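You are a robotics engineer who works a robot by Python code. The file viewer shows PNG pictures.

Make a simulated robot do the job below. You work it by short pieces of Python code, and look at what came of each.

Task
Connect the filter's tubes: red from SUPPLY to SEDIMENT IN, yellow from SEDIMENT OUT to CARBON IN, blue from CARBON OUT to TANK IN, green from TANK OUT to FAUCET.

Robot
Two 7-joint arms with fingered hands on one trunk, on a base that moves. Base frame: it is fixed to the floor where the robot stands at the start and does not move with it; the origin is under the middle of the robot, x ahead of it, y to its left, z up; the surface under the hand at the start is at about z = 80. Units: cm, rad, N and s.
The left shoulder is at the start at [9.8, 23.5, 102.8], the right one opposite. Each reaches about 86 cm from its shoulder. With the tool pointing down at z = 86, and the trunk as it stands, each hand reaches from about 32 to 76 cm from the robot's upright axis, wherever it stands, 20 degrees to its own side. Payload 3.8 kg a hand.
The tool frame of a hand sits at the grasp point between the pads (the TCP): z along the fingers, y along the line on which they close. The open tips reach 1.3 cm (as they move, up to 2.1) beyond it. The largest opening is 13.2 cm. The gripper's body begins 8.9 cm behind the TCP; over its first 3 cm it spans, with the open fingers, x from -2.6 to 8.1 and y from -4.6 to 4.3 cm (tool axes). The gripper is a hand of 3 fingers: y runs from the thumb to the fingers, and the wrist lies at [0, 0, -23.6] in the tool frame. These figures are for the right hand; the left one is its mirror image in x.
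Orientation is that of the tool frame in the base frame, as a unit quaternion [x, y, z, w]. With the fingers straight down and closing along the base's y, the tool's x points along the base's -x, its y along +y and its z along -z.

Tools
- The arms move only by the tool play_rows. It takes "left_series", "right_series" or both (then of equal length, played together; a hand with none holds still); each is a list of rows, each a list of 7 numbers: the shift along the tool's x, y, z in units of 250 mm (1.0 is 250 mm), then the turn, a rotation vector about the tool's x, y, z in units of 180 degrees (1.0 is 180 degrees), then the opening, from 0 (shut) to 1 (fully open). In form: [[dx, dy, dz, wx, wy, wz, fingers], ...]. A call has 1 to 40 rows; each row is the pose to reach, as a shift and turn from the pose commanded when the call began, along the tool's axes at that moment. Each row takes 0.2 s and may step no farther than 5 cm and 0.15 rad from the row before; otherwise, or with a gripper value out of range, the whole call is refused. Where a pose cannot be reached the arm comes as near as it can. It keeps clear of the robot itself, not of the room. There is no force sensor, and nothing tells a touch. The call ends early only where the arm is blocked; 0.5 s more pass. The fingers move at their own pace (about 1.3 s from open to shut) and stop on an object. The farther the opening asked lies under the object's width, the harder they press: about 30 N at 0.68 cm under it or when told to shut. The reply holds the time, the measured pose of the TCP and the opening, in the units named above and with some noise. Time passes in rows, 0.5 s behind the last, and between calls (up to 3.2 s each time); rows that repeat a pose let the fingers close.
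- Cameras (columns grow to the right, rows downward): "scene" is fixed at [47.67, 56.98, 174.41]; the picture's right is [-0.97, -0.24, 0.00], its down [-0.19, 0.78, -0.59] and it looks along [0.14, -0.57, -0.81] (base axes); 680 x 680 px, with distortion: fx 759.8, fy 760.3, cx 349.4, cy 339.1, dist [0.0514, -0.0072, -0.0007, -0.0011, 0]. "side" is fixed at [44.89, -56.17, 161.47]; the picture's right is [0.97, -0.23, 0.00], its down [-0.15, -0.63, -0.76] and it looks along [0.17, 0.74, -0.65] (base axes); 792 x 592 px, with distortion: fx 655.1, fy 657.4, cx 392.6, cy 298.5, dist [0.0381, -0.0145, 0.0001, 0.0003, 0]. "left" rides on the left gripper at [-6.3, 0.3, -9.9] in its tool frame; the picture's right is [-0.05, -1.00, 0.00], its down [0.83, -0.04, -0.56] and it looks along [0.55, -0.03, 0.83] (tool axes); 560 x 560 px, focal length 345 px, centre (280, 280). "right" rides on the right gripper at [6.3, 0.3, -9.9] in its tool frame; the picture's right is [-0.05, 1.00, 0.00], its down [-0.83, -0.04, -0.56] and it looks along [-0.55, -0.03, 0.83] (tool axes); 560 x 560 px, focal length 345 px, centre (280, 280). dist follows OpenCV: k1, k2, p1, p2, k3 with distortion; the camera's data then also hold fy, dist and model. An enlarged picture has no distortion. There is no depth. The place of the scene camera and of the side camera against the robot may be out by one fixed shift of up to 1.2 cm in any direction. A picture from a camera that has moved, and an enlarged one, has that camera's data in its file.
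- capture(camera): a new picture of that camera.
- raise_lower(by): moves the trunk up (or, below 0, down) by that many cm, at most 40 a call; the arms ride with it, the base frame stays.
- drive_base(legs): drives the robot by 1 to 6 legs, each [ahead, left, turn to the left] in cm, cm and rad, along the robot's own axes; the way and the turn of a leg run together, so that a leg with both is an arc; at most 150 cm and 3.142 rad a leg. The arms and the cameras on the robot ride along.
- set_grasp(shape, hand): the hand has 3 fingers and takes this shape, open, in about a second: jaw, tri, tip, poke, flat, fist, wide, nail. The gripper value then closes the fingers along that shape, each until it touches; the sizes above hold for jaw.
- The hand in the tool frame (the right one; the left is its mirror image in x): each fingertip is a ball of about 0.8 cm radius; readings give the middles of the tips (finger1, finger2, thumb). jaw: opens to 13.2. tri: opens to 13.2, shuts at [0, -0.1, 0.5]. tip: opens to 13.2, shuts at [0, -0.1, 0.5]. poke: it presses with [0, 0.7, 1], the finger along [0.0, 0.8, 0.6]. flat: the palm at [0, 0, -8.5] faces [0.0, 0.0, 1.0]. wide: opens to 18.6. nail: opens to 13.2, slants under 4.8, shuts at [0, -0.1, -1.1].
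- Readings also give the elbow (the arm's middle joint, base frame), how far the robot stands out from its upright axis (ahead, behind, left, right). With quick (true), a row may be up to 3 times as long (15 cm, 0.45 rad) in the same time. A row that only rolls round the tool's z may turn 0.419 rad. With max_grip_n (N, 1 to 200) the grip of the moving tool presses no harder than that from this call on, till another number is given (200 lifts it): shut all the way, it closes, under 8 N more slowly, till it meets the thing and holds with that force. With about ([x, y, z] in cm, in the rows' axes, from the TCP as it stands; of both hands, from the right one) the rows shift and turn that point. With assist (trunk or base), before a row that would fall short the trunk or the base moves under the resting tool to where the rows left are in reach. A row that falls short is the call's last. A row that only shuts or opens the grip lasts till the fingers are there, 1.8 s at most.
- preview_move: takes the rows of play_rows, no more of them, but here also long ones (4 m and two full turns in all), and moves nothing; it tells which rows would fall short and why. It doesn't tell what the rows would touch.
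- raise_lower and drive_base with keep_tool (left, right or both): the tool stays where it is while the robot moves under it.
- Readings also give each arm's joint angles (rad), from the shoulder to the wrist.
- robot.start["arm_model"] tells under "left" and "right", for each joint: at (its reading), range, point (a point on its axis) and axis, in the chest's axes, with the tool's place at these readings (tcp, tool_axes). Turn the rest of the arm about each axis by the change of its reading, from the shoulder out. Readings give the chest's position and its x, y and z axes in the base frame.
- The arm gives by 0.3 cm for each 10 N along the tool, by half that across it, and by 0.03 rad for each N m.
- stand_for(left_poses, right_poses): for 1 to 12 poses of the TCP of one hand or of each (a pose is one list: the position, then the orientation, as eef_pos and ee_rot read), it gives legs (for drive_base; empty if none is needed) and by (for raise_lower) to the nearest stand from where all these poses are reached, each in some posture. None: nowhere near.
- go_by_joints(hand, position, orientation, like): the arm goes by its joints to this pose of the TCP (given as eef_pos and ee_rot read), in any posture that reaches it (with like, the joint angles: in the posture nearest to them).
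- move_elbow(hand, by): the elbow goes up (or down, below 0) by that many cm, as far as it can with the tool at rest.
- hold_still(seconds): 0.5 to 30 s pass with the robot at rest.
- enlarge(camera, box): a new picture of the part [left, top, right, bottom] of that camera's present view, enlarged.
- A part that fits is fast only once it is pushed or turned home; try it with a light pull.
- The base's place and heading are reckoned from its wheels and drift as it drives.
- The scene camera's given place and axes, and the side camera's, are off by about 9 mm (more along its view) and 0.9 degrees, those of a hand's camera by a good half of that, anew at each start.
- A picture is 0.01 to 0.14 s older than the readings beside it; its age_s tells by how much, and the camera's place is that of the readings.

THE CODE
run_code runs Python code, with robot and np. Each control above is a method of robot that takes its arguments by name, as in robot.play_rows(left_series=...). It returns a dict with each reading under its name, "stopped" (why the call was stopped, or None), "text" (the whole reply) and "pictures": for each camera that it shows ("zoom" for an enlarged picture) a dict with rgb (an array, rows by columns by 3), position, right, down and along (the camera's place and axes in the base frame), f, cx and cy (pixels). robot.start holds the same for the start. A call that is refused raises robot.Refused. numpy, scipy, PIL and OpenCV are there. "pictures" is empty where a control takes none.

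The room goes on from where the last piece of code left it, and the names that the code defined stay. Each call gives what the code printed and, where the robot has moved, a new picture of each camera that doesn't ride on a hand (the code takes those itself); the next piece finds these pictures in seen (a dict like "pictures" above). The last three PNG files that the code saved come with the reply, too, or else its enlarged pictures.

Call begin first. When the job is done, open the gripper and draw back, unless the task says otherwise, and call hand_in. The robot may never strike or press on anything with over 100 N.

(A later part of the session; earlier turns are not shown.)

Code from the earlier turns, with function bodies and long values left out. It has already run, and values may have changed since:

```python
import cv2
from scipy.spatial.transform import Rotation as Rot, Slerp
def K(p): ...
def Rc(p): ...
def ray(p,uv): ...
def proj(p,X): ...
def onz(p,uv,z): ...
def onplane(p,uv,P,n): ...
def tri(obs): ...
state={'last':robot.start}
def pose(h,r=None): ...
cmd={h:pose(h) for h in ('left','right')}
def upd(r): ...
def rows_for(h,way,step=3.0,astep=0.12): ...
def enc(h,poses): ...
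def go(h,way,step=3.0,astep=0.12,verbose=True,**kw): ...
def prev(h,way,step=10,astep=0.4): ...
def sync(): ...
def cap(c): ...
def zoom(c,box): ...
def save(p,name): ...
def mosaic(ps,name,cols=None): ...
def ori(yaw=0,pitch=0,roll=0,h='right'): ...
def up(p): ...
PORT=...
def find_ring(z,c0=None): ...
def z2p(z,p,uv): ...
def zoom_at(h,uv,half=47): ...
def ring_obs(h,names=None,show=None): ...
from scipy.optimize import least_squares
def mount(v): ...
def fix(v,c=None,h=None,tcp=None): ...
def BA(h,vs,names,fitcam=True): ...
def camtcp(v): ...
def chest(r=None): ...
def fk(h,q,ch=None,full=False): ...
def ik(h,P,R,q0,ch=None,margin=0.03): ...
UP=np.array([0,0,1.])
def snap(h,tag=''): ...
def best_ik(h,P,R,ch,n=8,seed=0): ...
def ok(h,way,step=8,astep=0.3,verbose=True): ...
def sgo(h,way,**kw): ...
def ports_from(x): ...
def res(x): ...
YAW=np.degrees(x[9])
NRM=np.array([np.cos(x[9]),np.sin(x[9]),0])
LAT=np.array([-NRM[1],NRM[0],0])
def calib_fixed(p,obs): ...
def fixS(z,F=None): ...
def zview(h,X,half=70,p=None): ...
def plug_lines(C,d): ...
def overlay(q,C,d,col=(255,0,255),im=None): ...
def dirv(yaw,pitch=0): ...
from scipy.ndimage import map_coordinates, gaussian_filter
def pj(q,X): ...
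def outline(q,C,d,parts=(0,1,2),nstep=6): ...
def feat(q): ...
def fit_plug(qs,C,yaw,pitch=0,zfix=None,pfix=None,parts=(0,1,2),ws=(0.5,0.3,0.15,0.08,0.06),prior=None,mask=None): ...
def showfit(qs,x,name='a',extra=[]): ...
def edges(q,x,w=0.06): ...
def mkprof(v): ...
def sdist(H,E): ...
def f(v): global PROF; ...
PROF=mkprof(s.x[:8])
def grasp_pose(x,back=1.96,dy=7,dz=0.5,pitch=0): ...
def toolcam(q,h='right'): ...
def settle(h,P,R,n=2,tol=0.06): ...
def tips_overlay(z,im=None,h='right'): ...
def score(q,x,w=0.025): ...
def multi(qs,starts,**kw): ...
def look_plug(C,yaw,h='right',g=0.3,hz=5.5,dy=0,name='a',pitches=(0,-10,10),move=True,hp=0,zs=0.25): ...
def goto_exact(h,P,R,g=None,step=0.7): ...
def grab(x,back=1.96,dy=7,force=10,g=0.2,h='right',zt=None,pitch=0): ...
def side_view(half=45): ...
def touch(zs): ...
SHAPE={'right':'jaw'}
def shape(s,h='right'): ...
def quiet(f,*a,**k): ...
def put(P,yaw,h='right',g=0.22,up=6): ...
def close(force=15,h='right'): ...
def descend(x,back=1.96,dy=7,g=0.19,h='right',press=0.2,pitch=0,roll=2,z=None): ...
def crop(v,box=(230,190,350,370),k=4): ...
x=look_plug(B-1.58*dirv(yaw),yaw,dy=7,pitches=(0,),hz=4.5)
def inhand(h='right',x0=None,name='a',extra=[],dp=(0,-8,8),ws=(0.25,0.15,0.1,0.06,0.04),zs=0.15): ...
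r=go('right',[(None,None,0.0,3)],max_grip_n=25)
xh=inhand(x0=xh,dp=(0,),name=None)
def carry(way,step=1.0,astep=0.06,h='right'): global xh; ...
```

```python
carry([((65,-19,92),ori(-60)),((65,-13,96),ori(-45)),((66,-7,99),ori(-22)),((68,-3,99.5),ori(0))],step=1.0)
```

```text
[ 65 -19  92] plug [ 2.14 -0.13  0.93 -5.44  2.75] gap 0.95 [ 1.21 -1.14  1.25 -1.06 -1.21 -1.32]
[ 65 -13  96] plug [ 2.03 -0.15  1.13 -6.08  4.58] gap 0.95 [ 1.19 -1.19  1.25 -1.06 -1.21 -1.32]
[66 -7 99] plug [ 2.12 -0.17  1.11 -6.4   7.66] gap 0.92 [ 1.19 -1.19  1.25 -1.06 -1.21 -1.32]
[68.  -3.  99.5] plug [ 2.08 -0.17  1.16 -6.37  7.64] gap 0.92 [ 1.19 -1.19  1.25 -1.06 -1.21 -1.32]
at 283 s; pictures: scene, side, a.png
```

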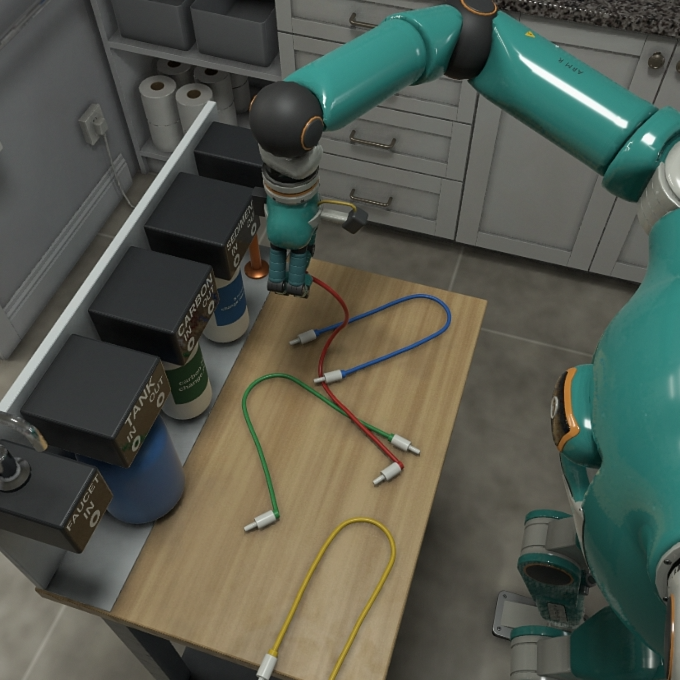

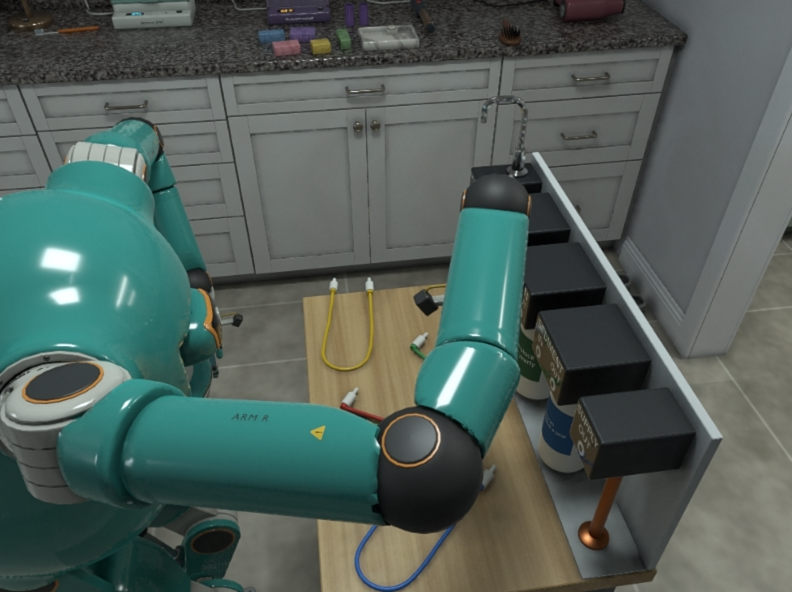

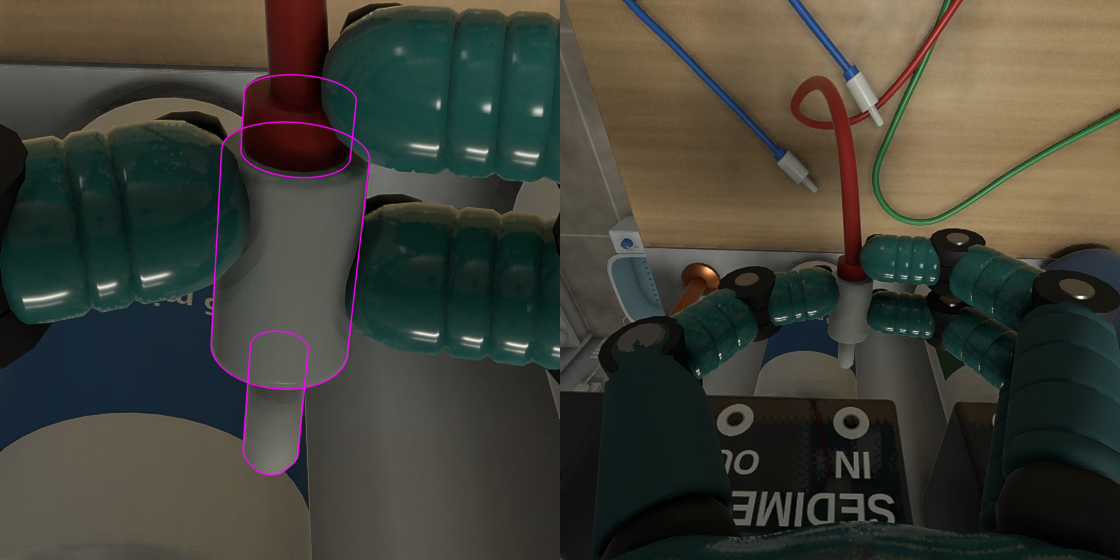

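```python
def ring_pts(C,n,r=0.855,k=72):
    a=np.cross(n,[0,0,1.]); a/=np.linalg.norm(a); b=np.cross(a,n); t=np.linspace(0,2*np.pi,k,endpoint=False)
    return np.array(C)+r*(np.outer(np.cos(t),a)+np.outer(np.sin(t),b))
def plug_hulls(q,x):
    L=[pj(q,l) for l in plug_lines(x[:3],dirv(x[3],x[4]))]
    return [cv2.convexHull(np.concatenate([L[i] for i in g]).astype(np.float32)) for g in ([0,1,2],[3,4],[5,6])]
def fit_ring(q,C,n,xplug=None,sn=0.1):
    C0=np.array(C,float); C=C0.copy(); g=gaussian_filter(np.log(q['rgb'].astype(float).mean(-1)+6),1.2); H=plug_hulls(q,xplug) if xplug is not None else []
    for w in (0.35,0.2,0.1,0.05):
        P=ring_pts(C,n); U=pj(q,P); T=np.roll(U,-1,0)-np.roll(U,1,0); N=np.stack([T[:,1],-T[:,0]],1); N/=np.linalg.norm(N,axis=1,keepdims=True); N*=np.sign(((U-U.mean(0))*N).sum(1))[:,None]
        s_=q['f']/np.dot(C-q['position'],q['along']); W=max(3,int(w*s_)); ts=np.arange(-W,W+.1,0.25); pts=U[:,None]+N[:,None]*ts[None,:,None]
        smp=lambda o: map_coordinates(g,[pts[...,1]+o*N[:,None,1],pts[...,0]+o*N[:,None,0]],order=1,mode='nearest')
        gr=smp(-1.5)-smp(1.5); k=gr.argmax(1); E=U+N*ts[k][:,None]
        keep=(gr.max(1)>0.15)&np.array([all(cv2.pointPolygonTest(h_,(float(e[0]),float(e[1])),True)<-6 for h_ in H) for e in E])
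        def f(c): return np.r_[((pj(q,P-C+c)-E)*N).sum(1)[keep]/s_/(w/4),np.dot(c-C0,n)/sn]
        s=least_squares(f,C,loss='cauchy'); C=s.x
    return C,int(keep.sum()),float(np.median(abs(s.fun[:-1]))*w/4)
def hand_R(h='right',tcp=None):
    """rotation from the hand frame (front, left, up) to the base"""
    return (tcp or pose(h))[1]*ori(0,0,0,h).inv()
def plug_world(xh,tcp,h='right'):
    Rh=hand_R(h,tcp); C=tcp[0]+Rh.apply(xh[:3]); d=Rh.apply(dirv(xh[3],xh[4])); return np.r_[C,np.degrees(np.arctan2(d[1],d[0])),np.degrees(np.arcsin(d[2]))]
def measure(port,h='right',name='a',ring=True,dp=(0,),**kw):
    global xh
    xh=quiet(inhand,h,x0=xh,dp=dp,name=None,**kw); q,p=state['inq']; xw=plug_world(xh,p['tcp'],h); d=dirv(xw[3],xw[4]); tip=xw[:3]+PROF[0][0]*d
    z=fix(zview(h,PORT[port]-0.3*NRM,47,p)); C=PORT[port]; inf=None
    if ring: C,*inf=fit_ring(z,PORT[port],NRM,xw)
    B=np.array([NRM,LAT,UP]); e=B@(tip-C)
    print('in hand',xh,'| axis err yaw %.1f pitch %.1f'%(xw[3]-YAW,xw[4]),'| tip-port (in,left,up)',e,'| ring-model',B@(C-PORT[port]),inf)
    im=overlay(z,xw[:3],d); cv2.polylines(im,[np.round(pj(z,ring_pts(C,NRM))*16).astype(np.int32)],True,(0,255,255),1,cv2.LINE_AA,4)
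    state['mz']=z
    if name: mosaic([overlay(q,xh[:3],dirv(xh[3],xh[4])),p,im,z],name,2)
    return e,C,xw
def pose_for(tip,xh,pitch_err=0,roll=0,h='right',yaw_err=0):
    """TCP pose that puts the held plug's tip at tip, along the port's axis"""
    Rh=Rot.from_euler('z',YAW+yaw_err,degrees=True)*Rot.from_euler('y',-pitch_err,degrees=True)*Rot.from_euler('x',roll,degrees=True)*(Rot.from_euler('z',xh[3],degrees=True)*Rot.from_euler('y',-xh[4],degrees=True)).inv()
    t=np.array(xh[:3])+PROF[0][0]*dirv(xh[3],xh[4]); return np.array(tip)-Rh.apply(t),Rh*ori(0,0,0,h)
P,R=pose_for(PORT['SED_IN']-1.5*NRM,xh,pitch_err=3); print(P)
r=sgo('right',[(P,R,0.0,3)],step=1.0)
e,C,xw=measure('SED_IN')
```

```text
[70.78 -2.87 99.45]
right at [70.61 -2.97 99.67] err [-0.17 -0.1   0.22] 0.006 gap 0.92 t 283.6
in hand [ 2.21 -0.18  1.06 -6.63 11.45] | axis err yaw -0.1 pitch 7.0 | tip-port (in,left,up) [-1.53  0.    0.08] | ring-model [-0.01 -0.04  0.06] [72, 0.003502550370135052]
at 284 s; pictures: scene, side, a.png
```

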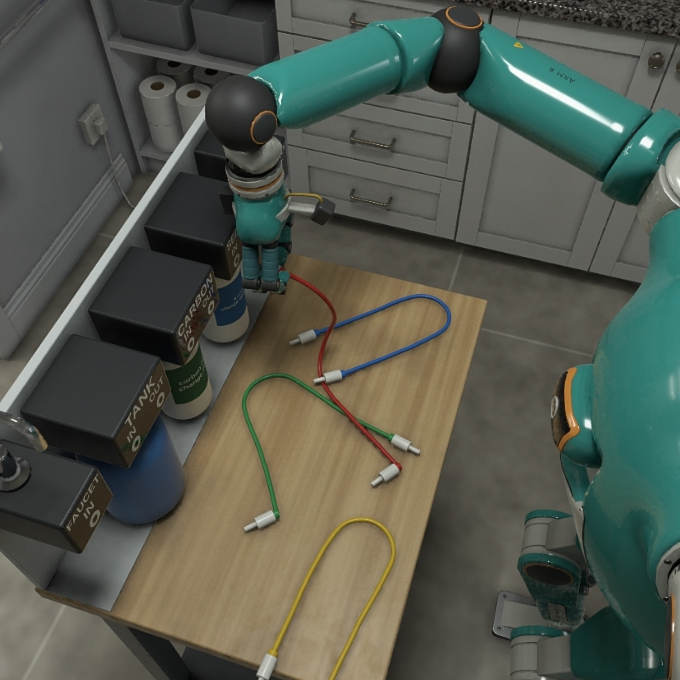

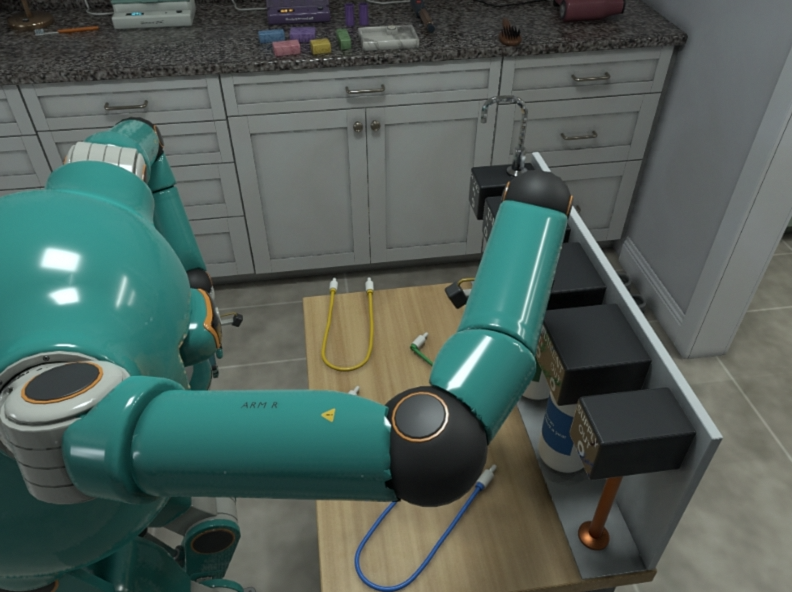

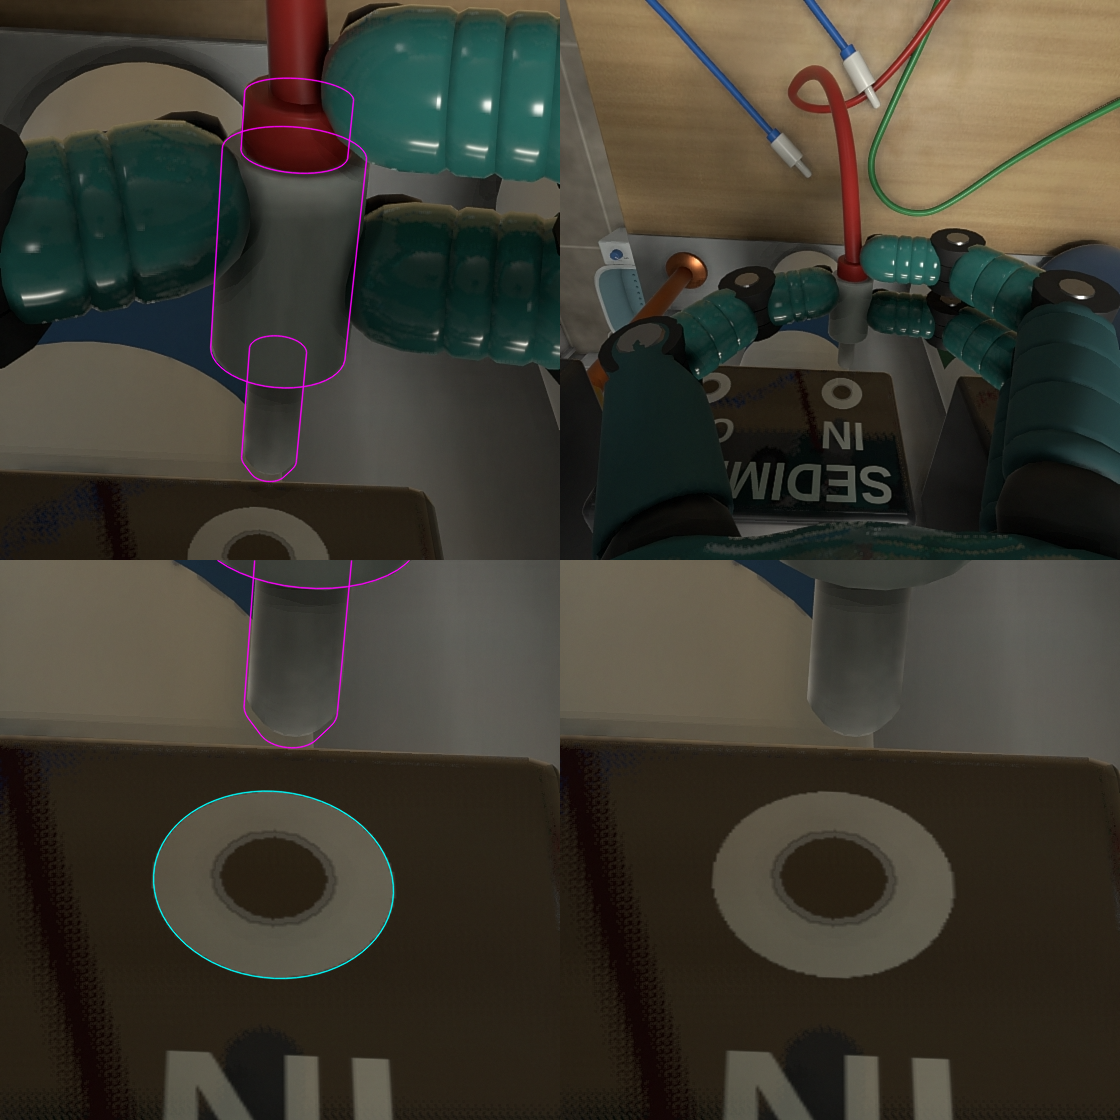

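```python
xh=np.array([2.08,-0.17,1.16,-6.37,7.64])
def nudge(d,h='right',n=2,step=0.3,g=None):
    return go(h,[(cmd[h][0]+d[0]*NRM+d[1]*LAT+d[2]*UP,None,g,n)],step=step,verbose=False)
r=nudge((1.0,0,-0.05))
e,C,xw=measure('SED_IN',dp=(0,-4))
```

```text
in hand [ 2.25 -0.17  0.99 -6.3   8.46] | axis err yaw 0.3 pitch 4.0 | tip-port (in,left,up) [-0.48 -0.03 -0.03] | ring-model [ 0.09 -0.09 -0.1 ] [62, 0.0027135392332021586]
at 285 s; pictures: scene, side, a.png
```

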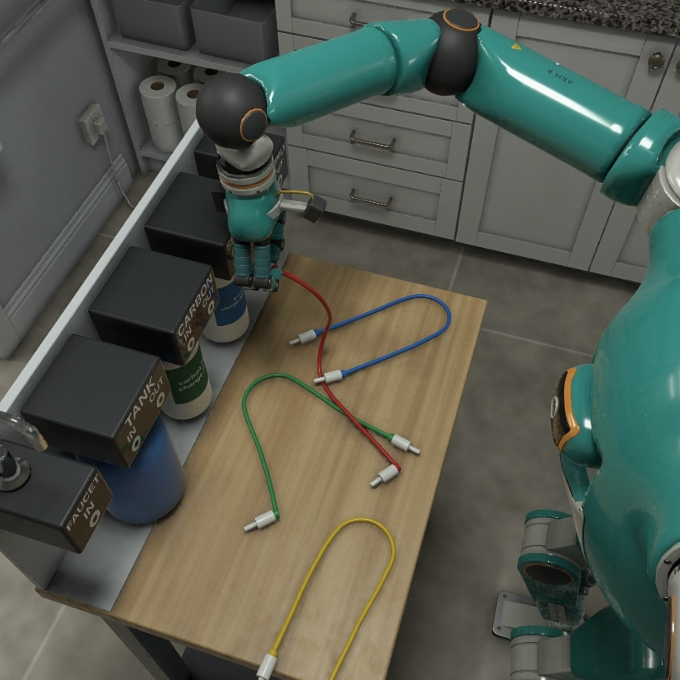

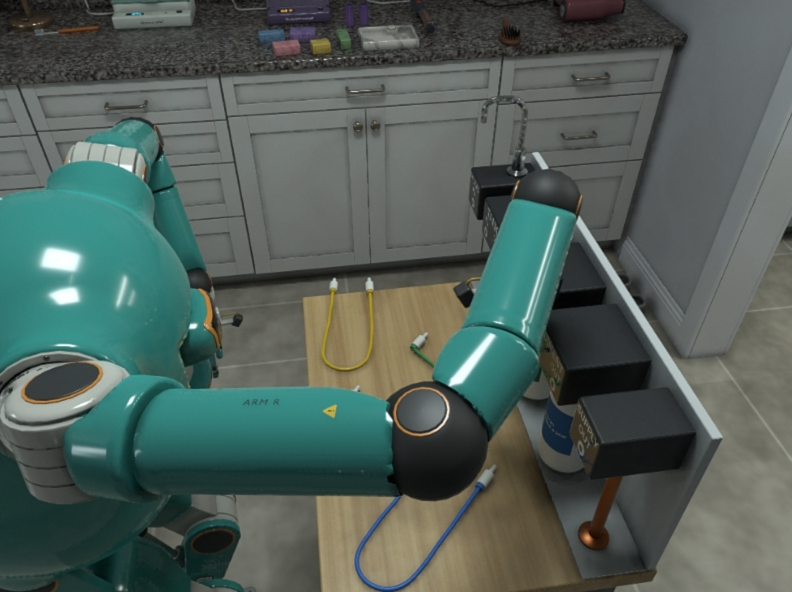

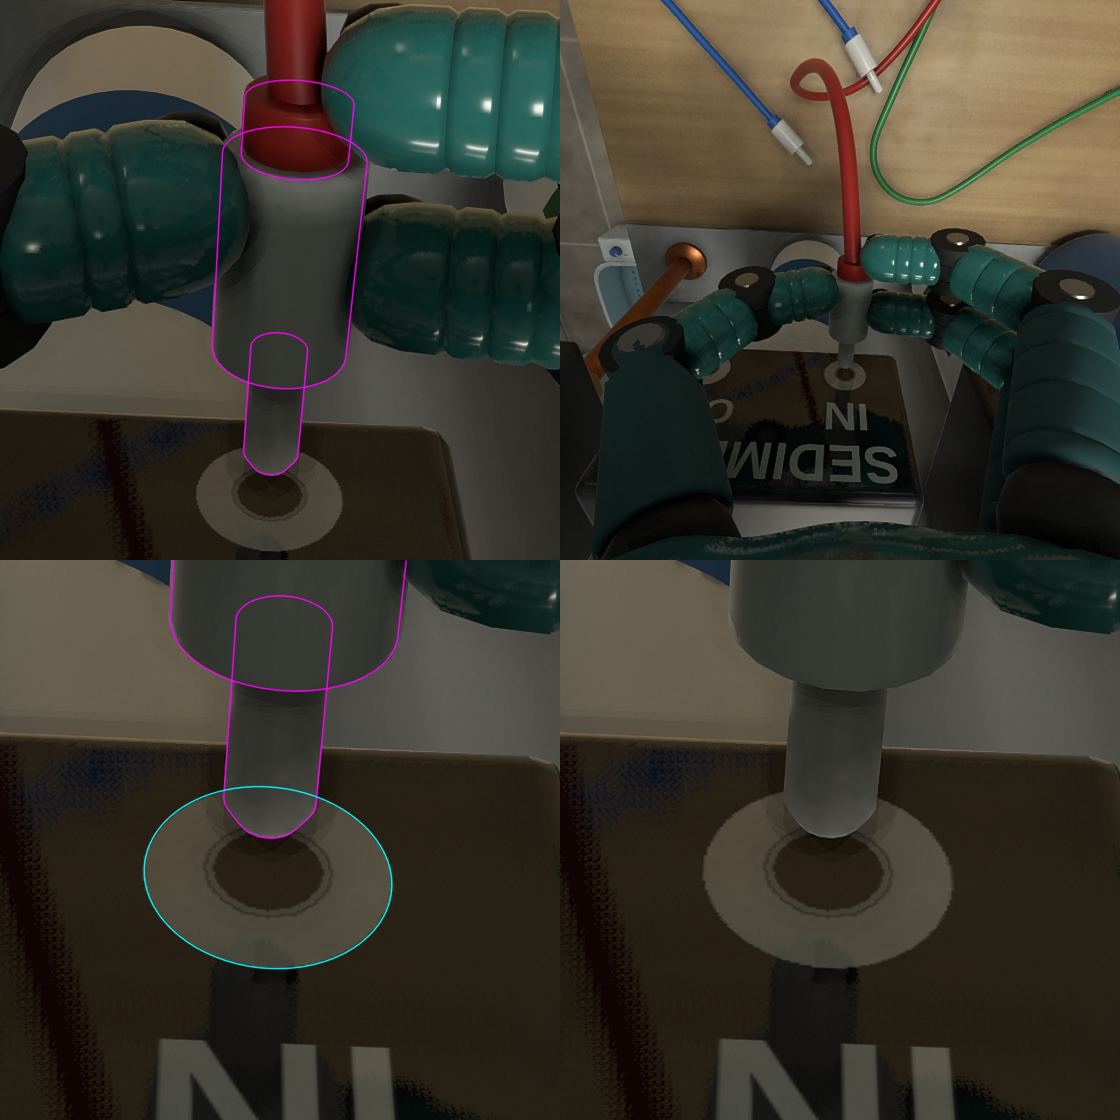

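```python
Bp=np.array([NRM,LAT,UP])
def status(port,h='right'):
    v=snap(h); xw=plug_world(xh,v['tcp'],h); tip=xw[:3]+PROF[0][0]*dirv(xw[3],xw[4])
    z=zview(h,PORT[port]-0.8*NRM,55,v)
    print('tip (if no slip)',Bp@(tip-PORT[port]),'lag',Bp@(v['tcp'][0]-cmd[h][0]),'gap',state['last'][h+'_finger_gap']); return z
zs=[status('SED_IN')]
r=nudge((0.3,0.03,-0.03)); zs.append(status('SED_IN'))
for i in range(4):
    r=nudge((0.25,0,0)); zs.append(status('SED_IN'))
mosaic(zs,'a',3)
```

```text
tip (if no slip) [-0.39 -0.12 -0.13] lag [-0.04 -0.15  0.06] gap 0.92
tip (if no slip) [-0.14 -0.08 -0.15] lag [-0.09 -0.14  0.06] gap 0.91
tip (if no slip) [ 0.12  0.04 -0.08] lag [-0.08 -0.02  0.14] gap 0.91
tip (if no slip) [ 0.33 -0.01 -0.18] lag [-0.12 -0.07  0.04] gap 0.91
tip (if no slip) [ 0.52  0.03 -0.1 ] lag [-0.18 -0.04  0.12] gap 0.88
tip (if no slip) [ 0.7  -0.08 -0.18] lag [-0.25 -0.15  0.04] gap 0.8
at 289 s; pictures: scene, side, a.png
```

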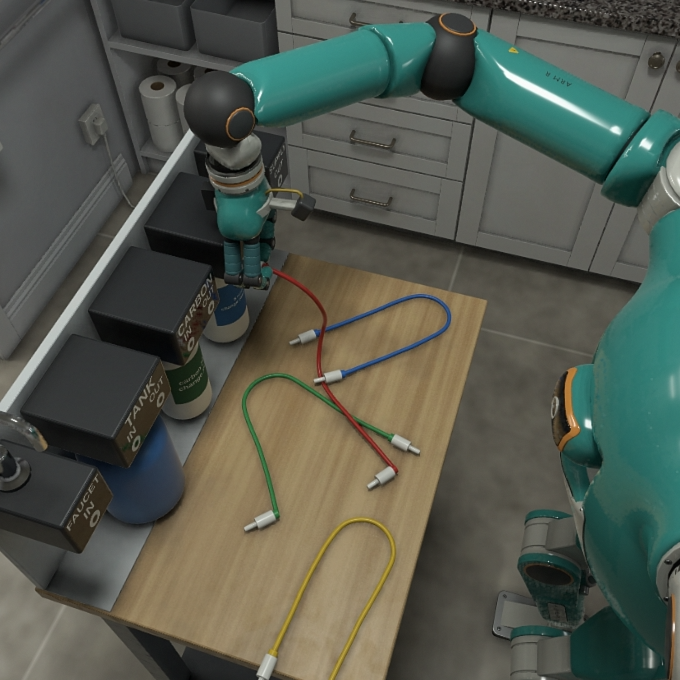

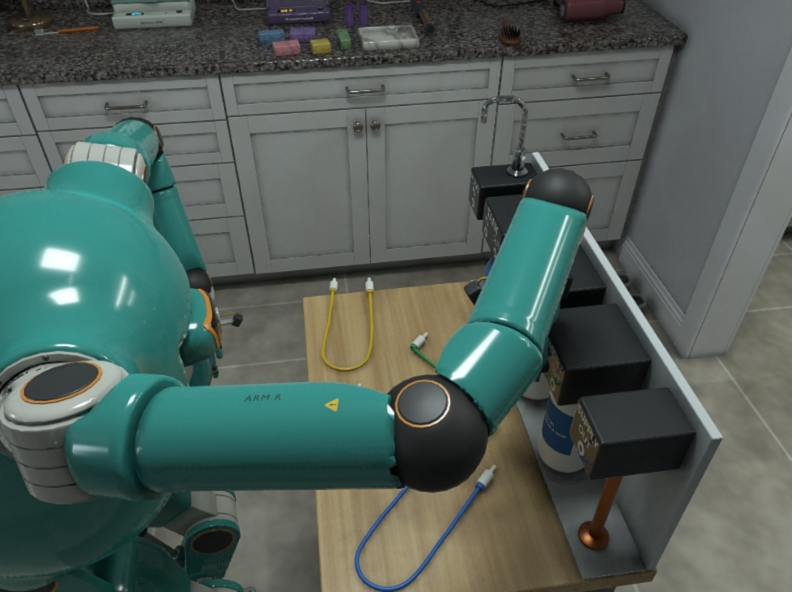

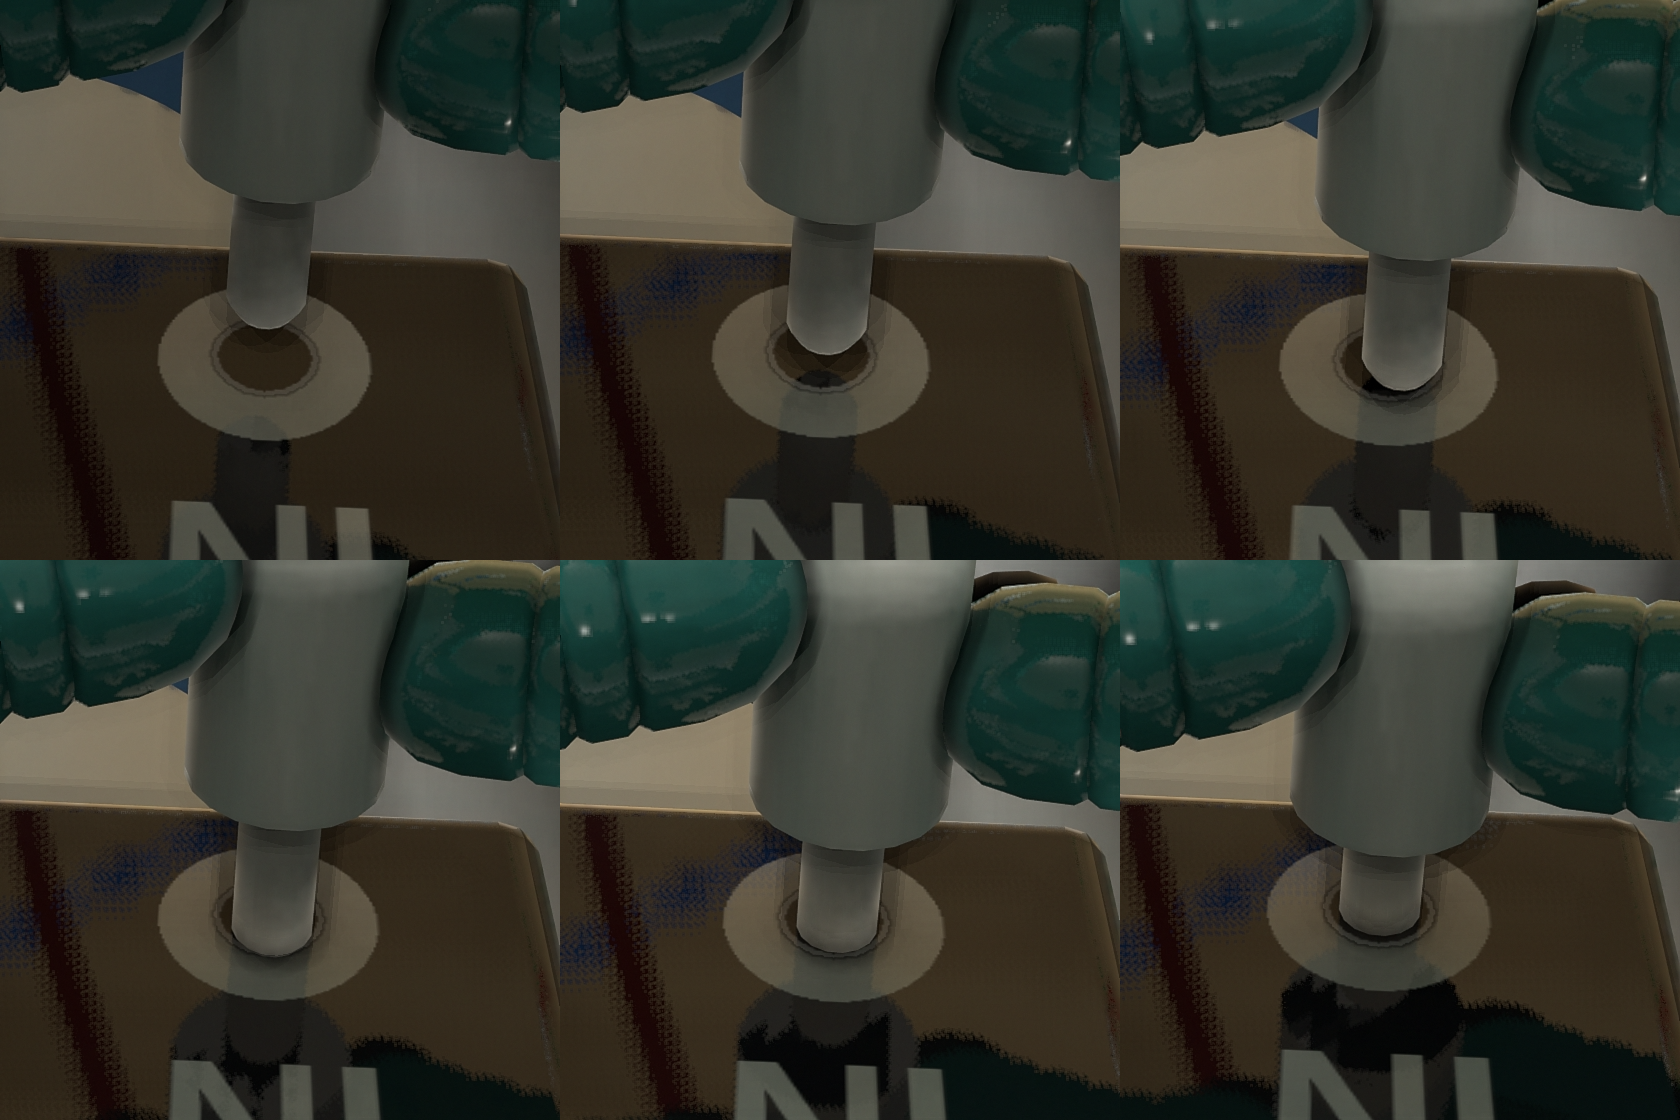

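```python
def seat(port,h='right',name='a',zs_=0.08):
    """pose of the held, partly inserted plug (body and collar only) against the ring"""
    global xh
    p=snap(h); zc=xh[2]; q0=toolcam(p,h); z=dict(zoom_at(h,pj(q0,(1.6,-0.1,zc))[0],80)); z['h']=h; z['tcp']=p['tcp']; q=toolcam(z,h)
    mid=(xh[:3]-1.5*dirv(xh[3],xh[4]))[2]
    x=quiet(multi,[q],[xh+[a,0,0,0,b] for a in (0,-0.15) for b in (0,-5)],ws=(0.15,0.1,0.06,0.04),parts=(1,2),prior=lambda y:[((y[:3]-1.5*dirv(y[3],y[4]))[2]-mid)/zs_])
    xw=plug_world(x,p['tcp'],h); zw=fix(z); C,*inf=fit_ring(zw,PORT[port],NRM,xw)
    print('in hand',x,'| yaw %.1f pitch %.1f'%(xw[3]-YAW,xw[4]),'| body front - ring',Bp@(xw[:3]-C),'| ring-model',Bp@(C-PORT[port]),inf[0],'lag',Bp@(p['tcp'][0]-cmd[h][0]),'gap',state['last'][h+'_finger_gap'])
    im=overlay(q,x[:3],dirv(x[3],x[4])); xh=x
    if name: mosaic([im,p],name,2)
    return im
ims=[seat('SED_IN',name=None)]
for i in range(3):
    r=nudge((0.25,0,-0.02)); ims.append(seat('SED_IN',name=None))
mosaic(ims,'a',2)
```

```text
in hand [ 2.23 -0.16  0.85 -5.96 -1.77] | yaw 0.6 pitch -6.2 | body front - ring [-0.88  0.02 -0.35] | ring-model [-0.03 -0.11 -0.09] 57 lag [-0.25 -0.15  0.04] gap 0.8
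in hand [ 2.2  -0.15  0.78 -4.54 -9.5 ] | yaw 1.9 pitch -14.0 | body front - ring [-0.75  0.03 -0.46] | ring-model [-0.01  0.01 -0.02] 55 lag [-0.33 -0.02  0.08] gap 0.75
in hand [  2.07  -0.14   0.92  -3.39 -11.39] | yaw 3.2 pitch -15.9 | body front - ring [-0.6   0.04 -0.33] | ring-model [ 0.03 -0.08  0.13] 50 lag [-0.25 -0.11  0.23] gap 0.75
in hand [  1.93  -0.13   1.01  -3.03 -13.58] | yaw 3.6 pitch -18.2 | body front - ring [-0.73  0.03 -0.21] | ring-model [ 0.06 -0.06  0.12] 51 lag [-0.48 -0.09  0.27] gap 0.75
at 291 s; pictures: scene, side, a.png
```

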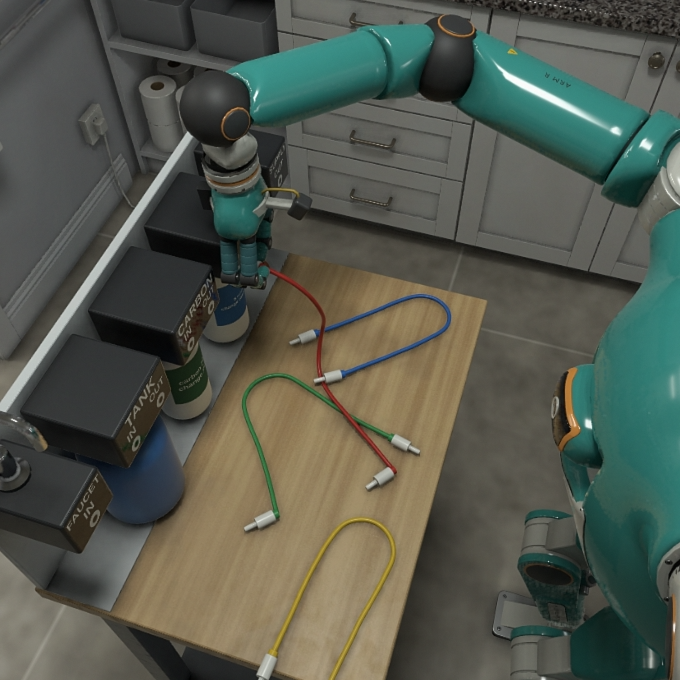

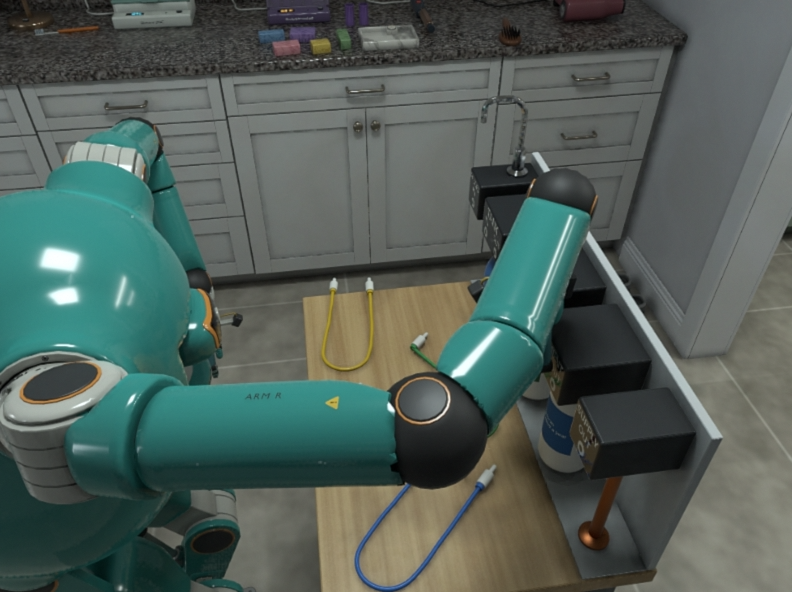

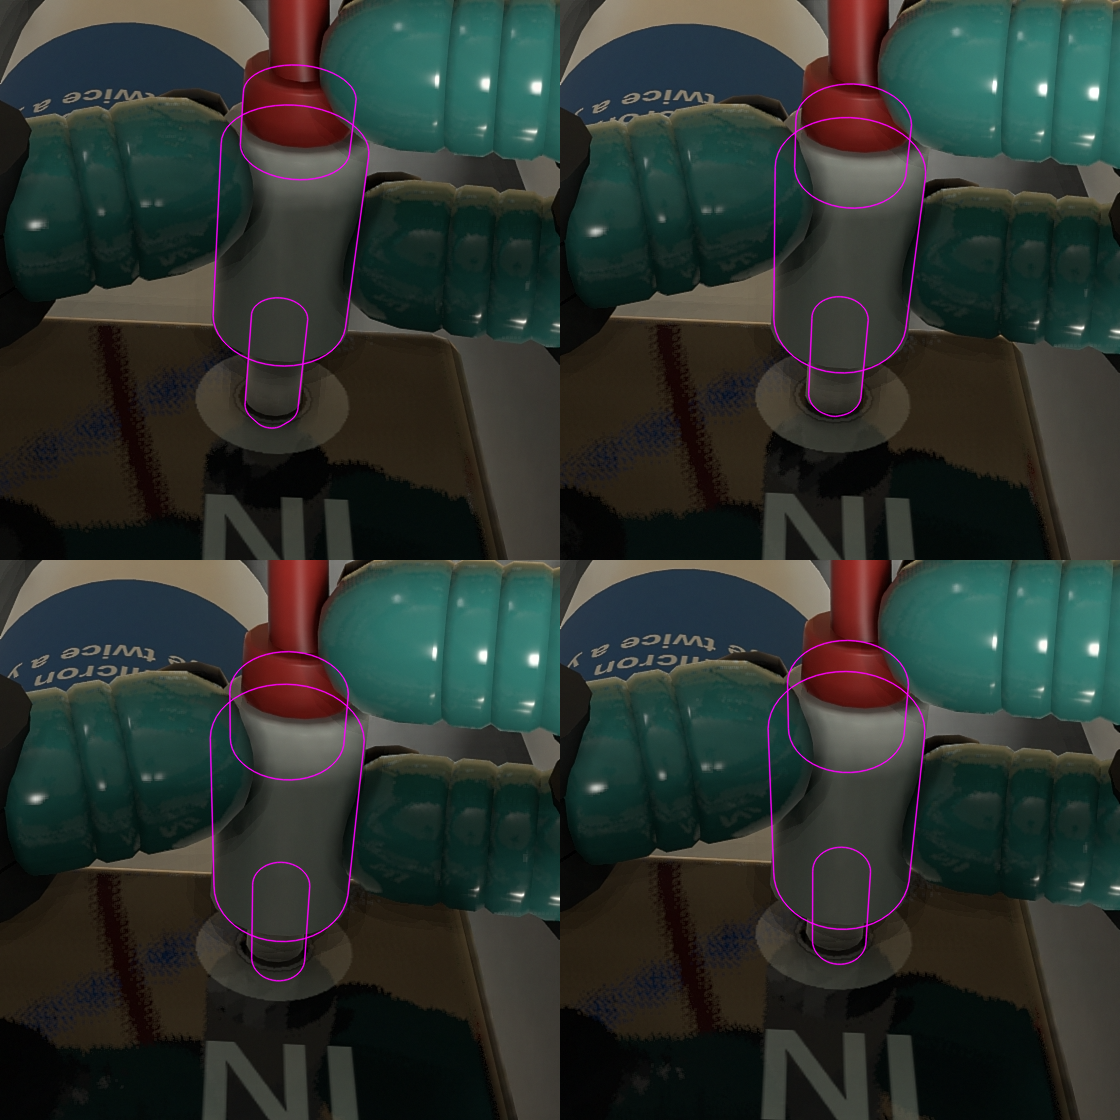

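```python
def seat(port,h='right',name='a',ps=2.0):
    global xh
    p=snap(h); zc=xh0[2]; q0=toolcam(p,h); z=dict(zoom_at(h,pj(q0,(1.6,-0.1,zc))[0],80)); z['h']=h; z['tcp']=p['tcp']; q=toolcam(z,h)
    Rh=hand_R(h,p['tcp']); Ph=Rh.inv().apply(PORT[port]-p['tcp'][0]); nh=Rh.inv().apply(NRM)
    mid=(xh0[:3]-1.5*dirv(xh0[3],xh0[4]))[2]
    x=quiet(multi,[q],[xh0+[a,0,0,0,0] for a in (0,-0.15,-0.3,-0.5)],ws=(0.1,0.06,0.04),mask=lambda P:(P-Ph)@nh<-0.3,prior=lambda y:[((y[:3]-1.5*dirv(y[3],y[4]))[2]-mid)/0.01,(y[4]-xh0[4])/(0.15*ps)])
    xw=plug_world(x,p['tcp'],h); zw=fix(z); C,*inf=fit_ring(zw,PORT[port],NRM,xw)
    e=Bp@(xw[:3]-C); o=ray(zw,pj(zw,xw[:3])[0])[1]; ob=Bp@o; gap=-(e[0]-e[2]*ob[0]/ob[2])
    print('in hand',x,'| body front - ring',e,'gap if on axis %.2f'%gap,'| ring-model',Bp@(C-PORT[port]),inf[0],'lag',Bp@(p['tcp'][0]-cmd[h][0]),'grip',state['last'][h+'_finger_gap'])
    im=overlay(q,x[:3],dirv(x[3],x[4])); xh=x; state['gap']=gap; state['lag']=Bp@(p['tcp'][0]-cmd[h][0])
    if name: mosaic([im,p],name,2)
    return im
xh0=np.array([2.14,-0.17,1.1,-6.3,7.5])
ims=[seat('SED_IN',name=None)]
for i in range(3):
    r=nudge((0.15,0,0)); ims.append(seat('SED_IN',name=None))
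    if state['lag'][0]<-0.75: break
mosaic(ims,'a',2)
save(zoom('scene',[200,200,313,313]),'b')
```

```text
in hand [ 2.02 -0.17  1.12 -6.54  7.72] | body front - ring [-0.62  0.01 -0.13] gap if on axis 0.72 | ring-model [ 0.05 -0.06  0.13] 39 lag [-0.48 -0.09  0.27] grip 0.75
in hand [ 2.   -0.18  1.11 -6.72  7.56] | body front - ring [-0.54  0.01 -0.12] gap if on axis 0.63 | ring-model [-0.    0.01 -0.03] 37 lag [-0.59 -0.    0.13] grip 0.75
in hand [ 1.97 -0.18  1.11 -6.79  7.65] | body front - ring [-0.49  0.01 -0.1 ] gap if on axis 0.56 | ring-model [-0.06 -0.05 -0.04] 37 lag [-0.7  -0.05  0.12] grip 0.75
in hand [ 1.97 -0.18  1.11 -6.81  7.58] | body front - ring [-0.47  0.02 -0.11] gap if on axis 0.56 | ring-model [-0.06 -0.05 -0.03] 37 lag [-0.84 -0.05  0.12] grip 0.75
at 292 s; pictures: scene, side, a.png, b.png
```

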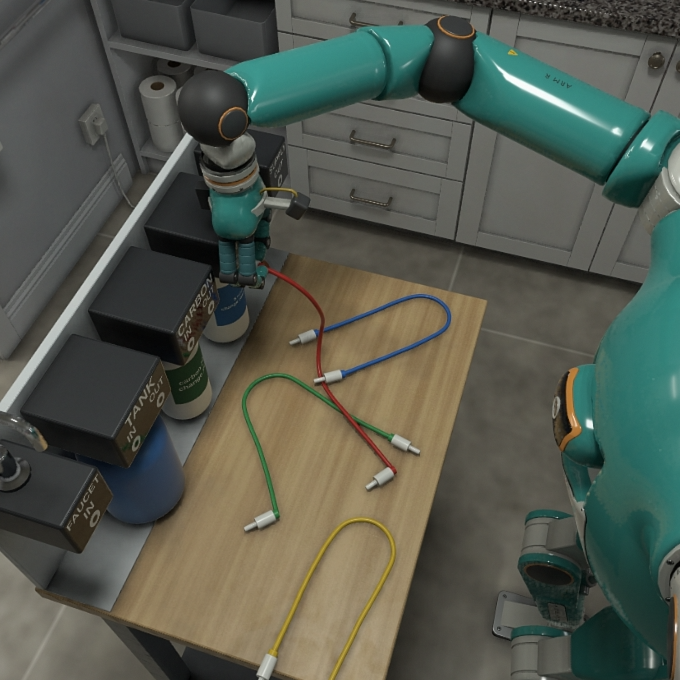

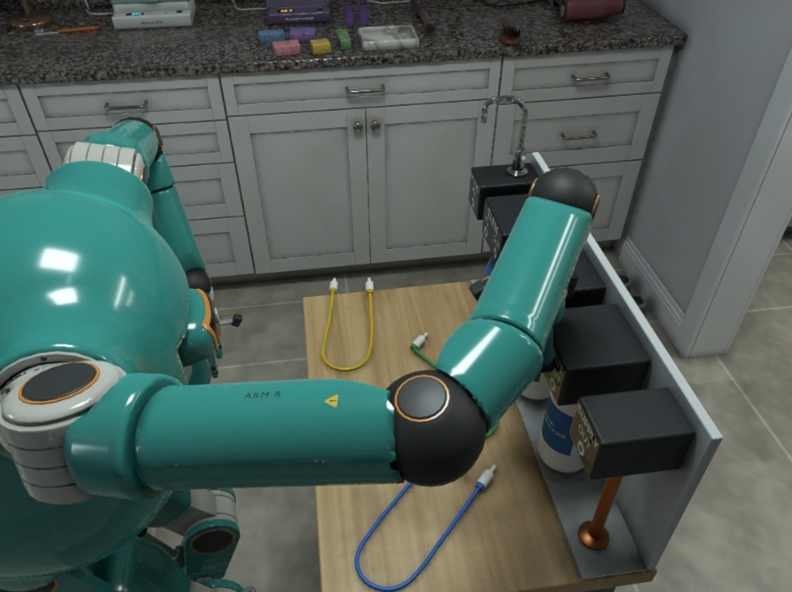

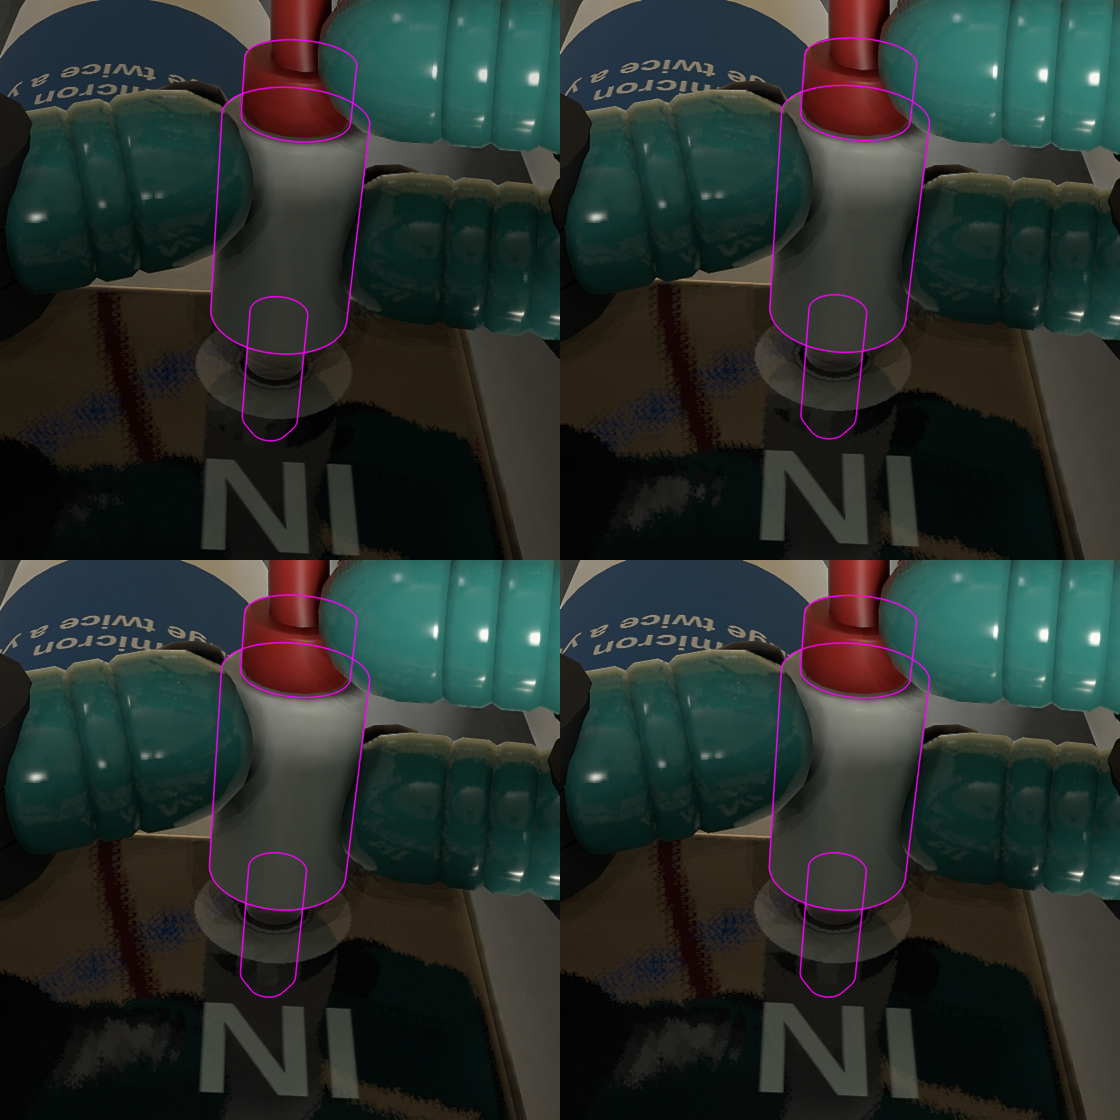

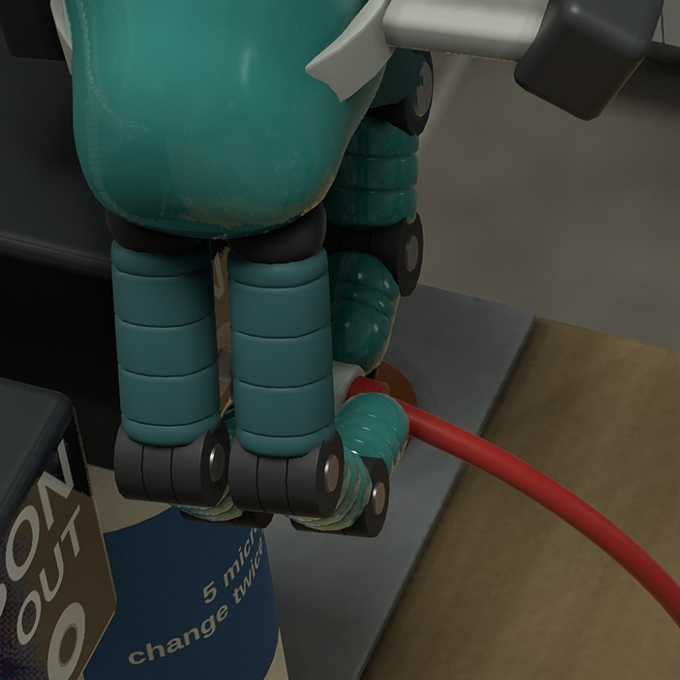

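```python
ims=[]
for d in (-0.45,-0.3,-0.15,-0.15):
    r=nudge((d,0,0)); ims.append(seat('SED_IN',name=None))
mosaic(ims,'a',2)
```

```text
in hand [ 1.99 -0.18  1.11 -6.78  7.6 ] | body front - ring [-0.47  0.01 -0.1 ] gap if on axis 0.55 | ring-model [-0.05 -0.06 -0.05] 37 lag [-0.4  -0.07  0.1 ] grip 0.75
in hand [ 2.01 -0.17  1.11 -6.77  7.63] | body front - ring [-0.5   0.   -0.07] gap if on axis 0.55 | ring-model [-0.05 -0.06 -0.05] 37 lag [-0.14 -0.08  0.13] grip 0.73
in hand [ 2.03 -0.18  1.1  -6.52  7.41] | body front - ring [-0.48  0.01 -0.09] gap if on axis 0.55 | ring-model [ 0.02 -0.03 -0.05] 36 lag [ 0.07 -0.05  0.13] grip 0.75
in hand [ 2.07 -0.15  1.1  -6.18  7.44] | body front - ring [-0.48  0.01 -0.09] gap if on axis 0.55 | ring-model [ 0.02 -0.02 -0.05] 36 lag [ 0.19 -0.06  0.12] grip 0.7
at 295 s; pictures: scene, side, a.png
```

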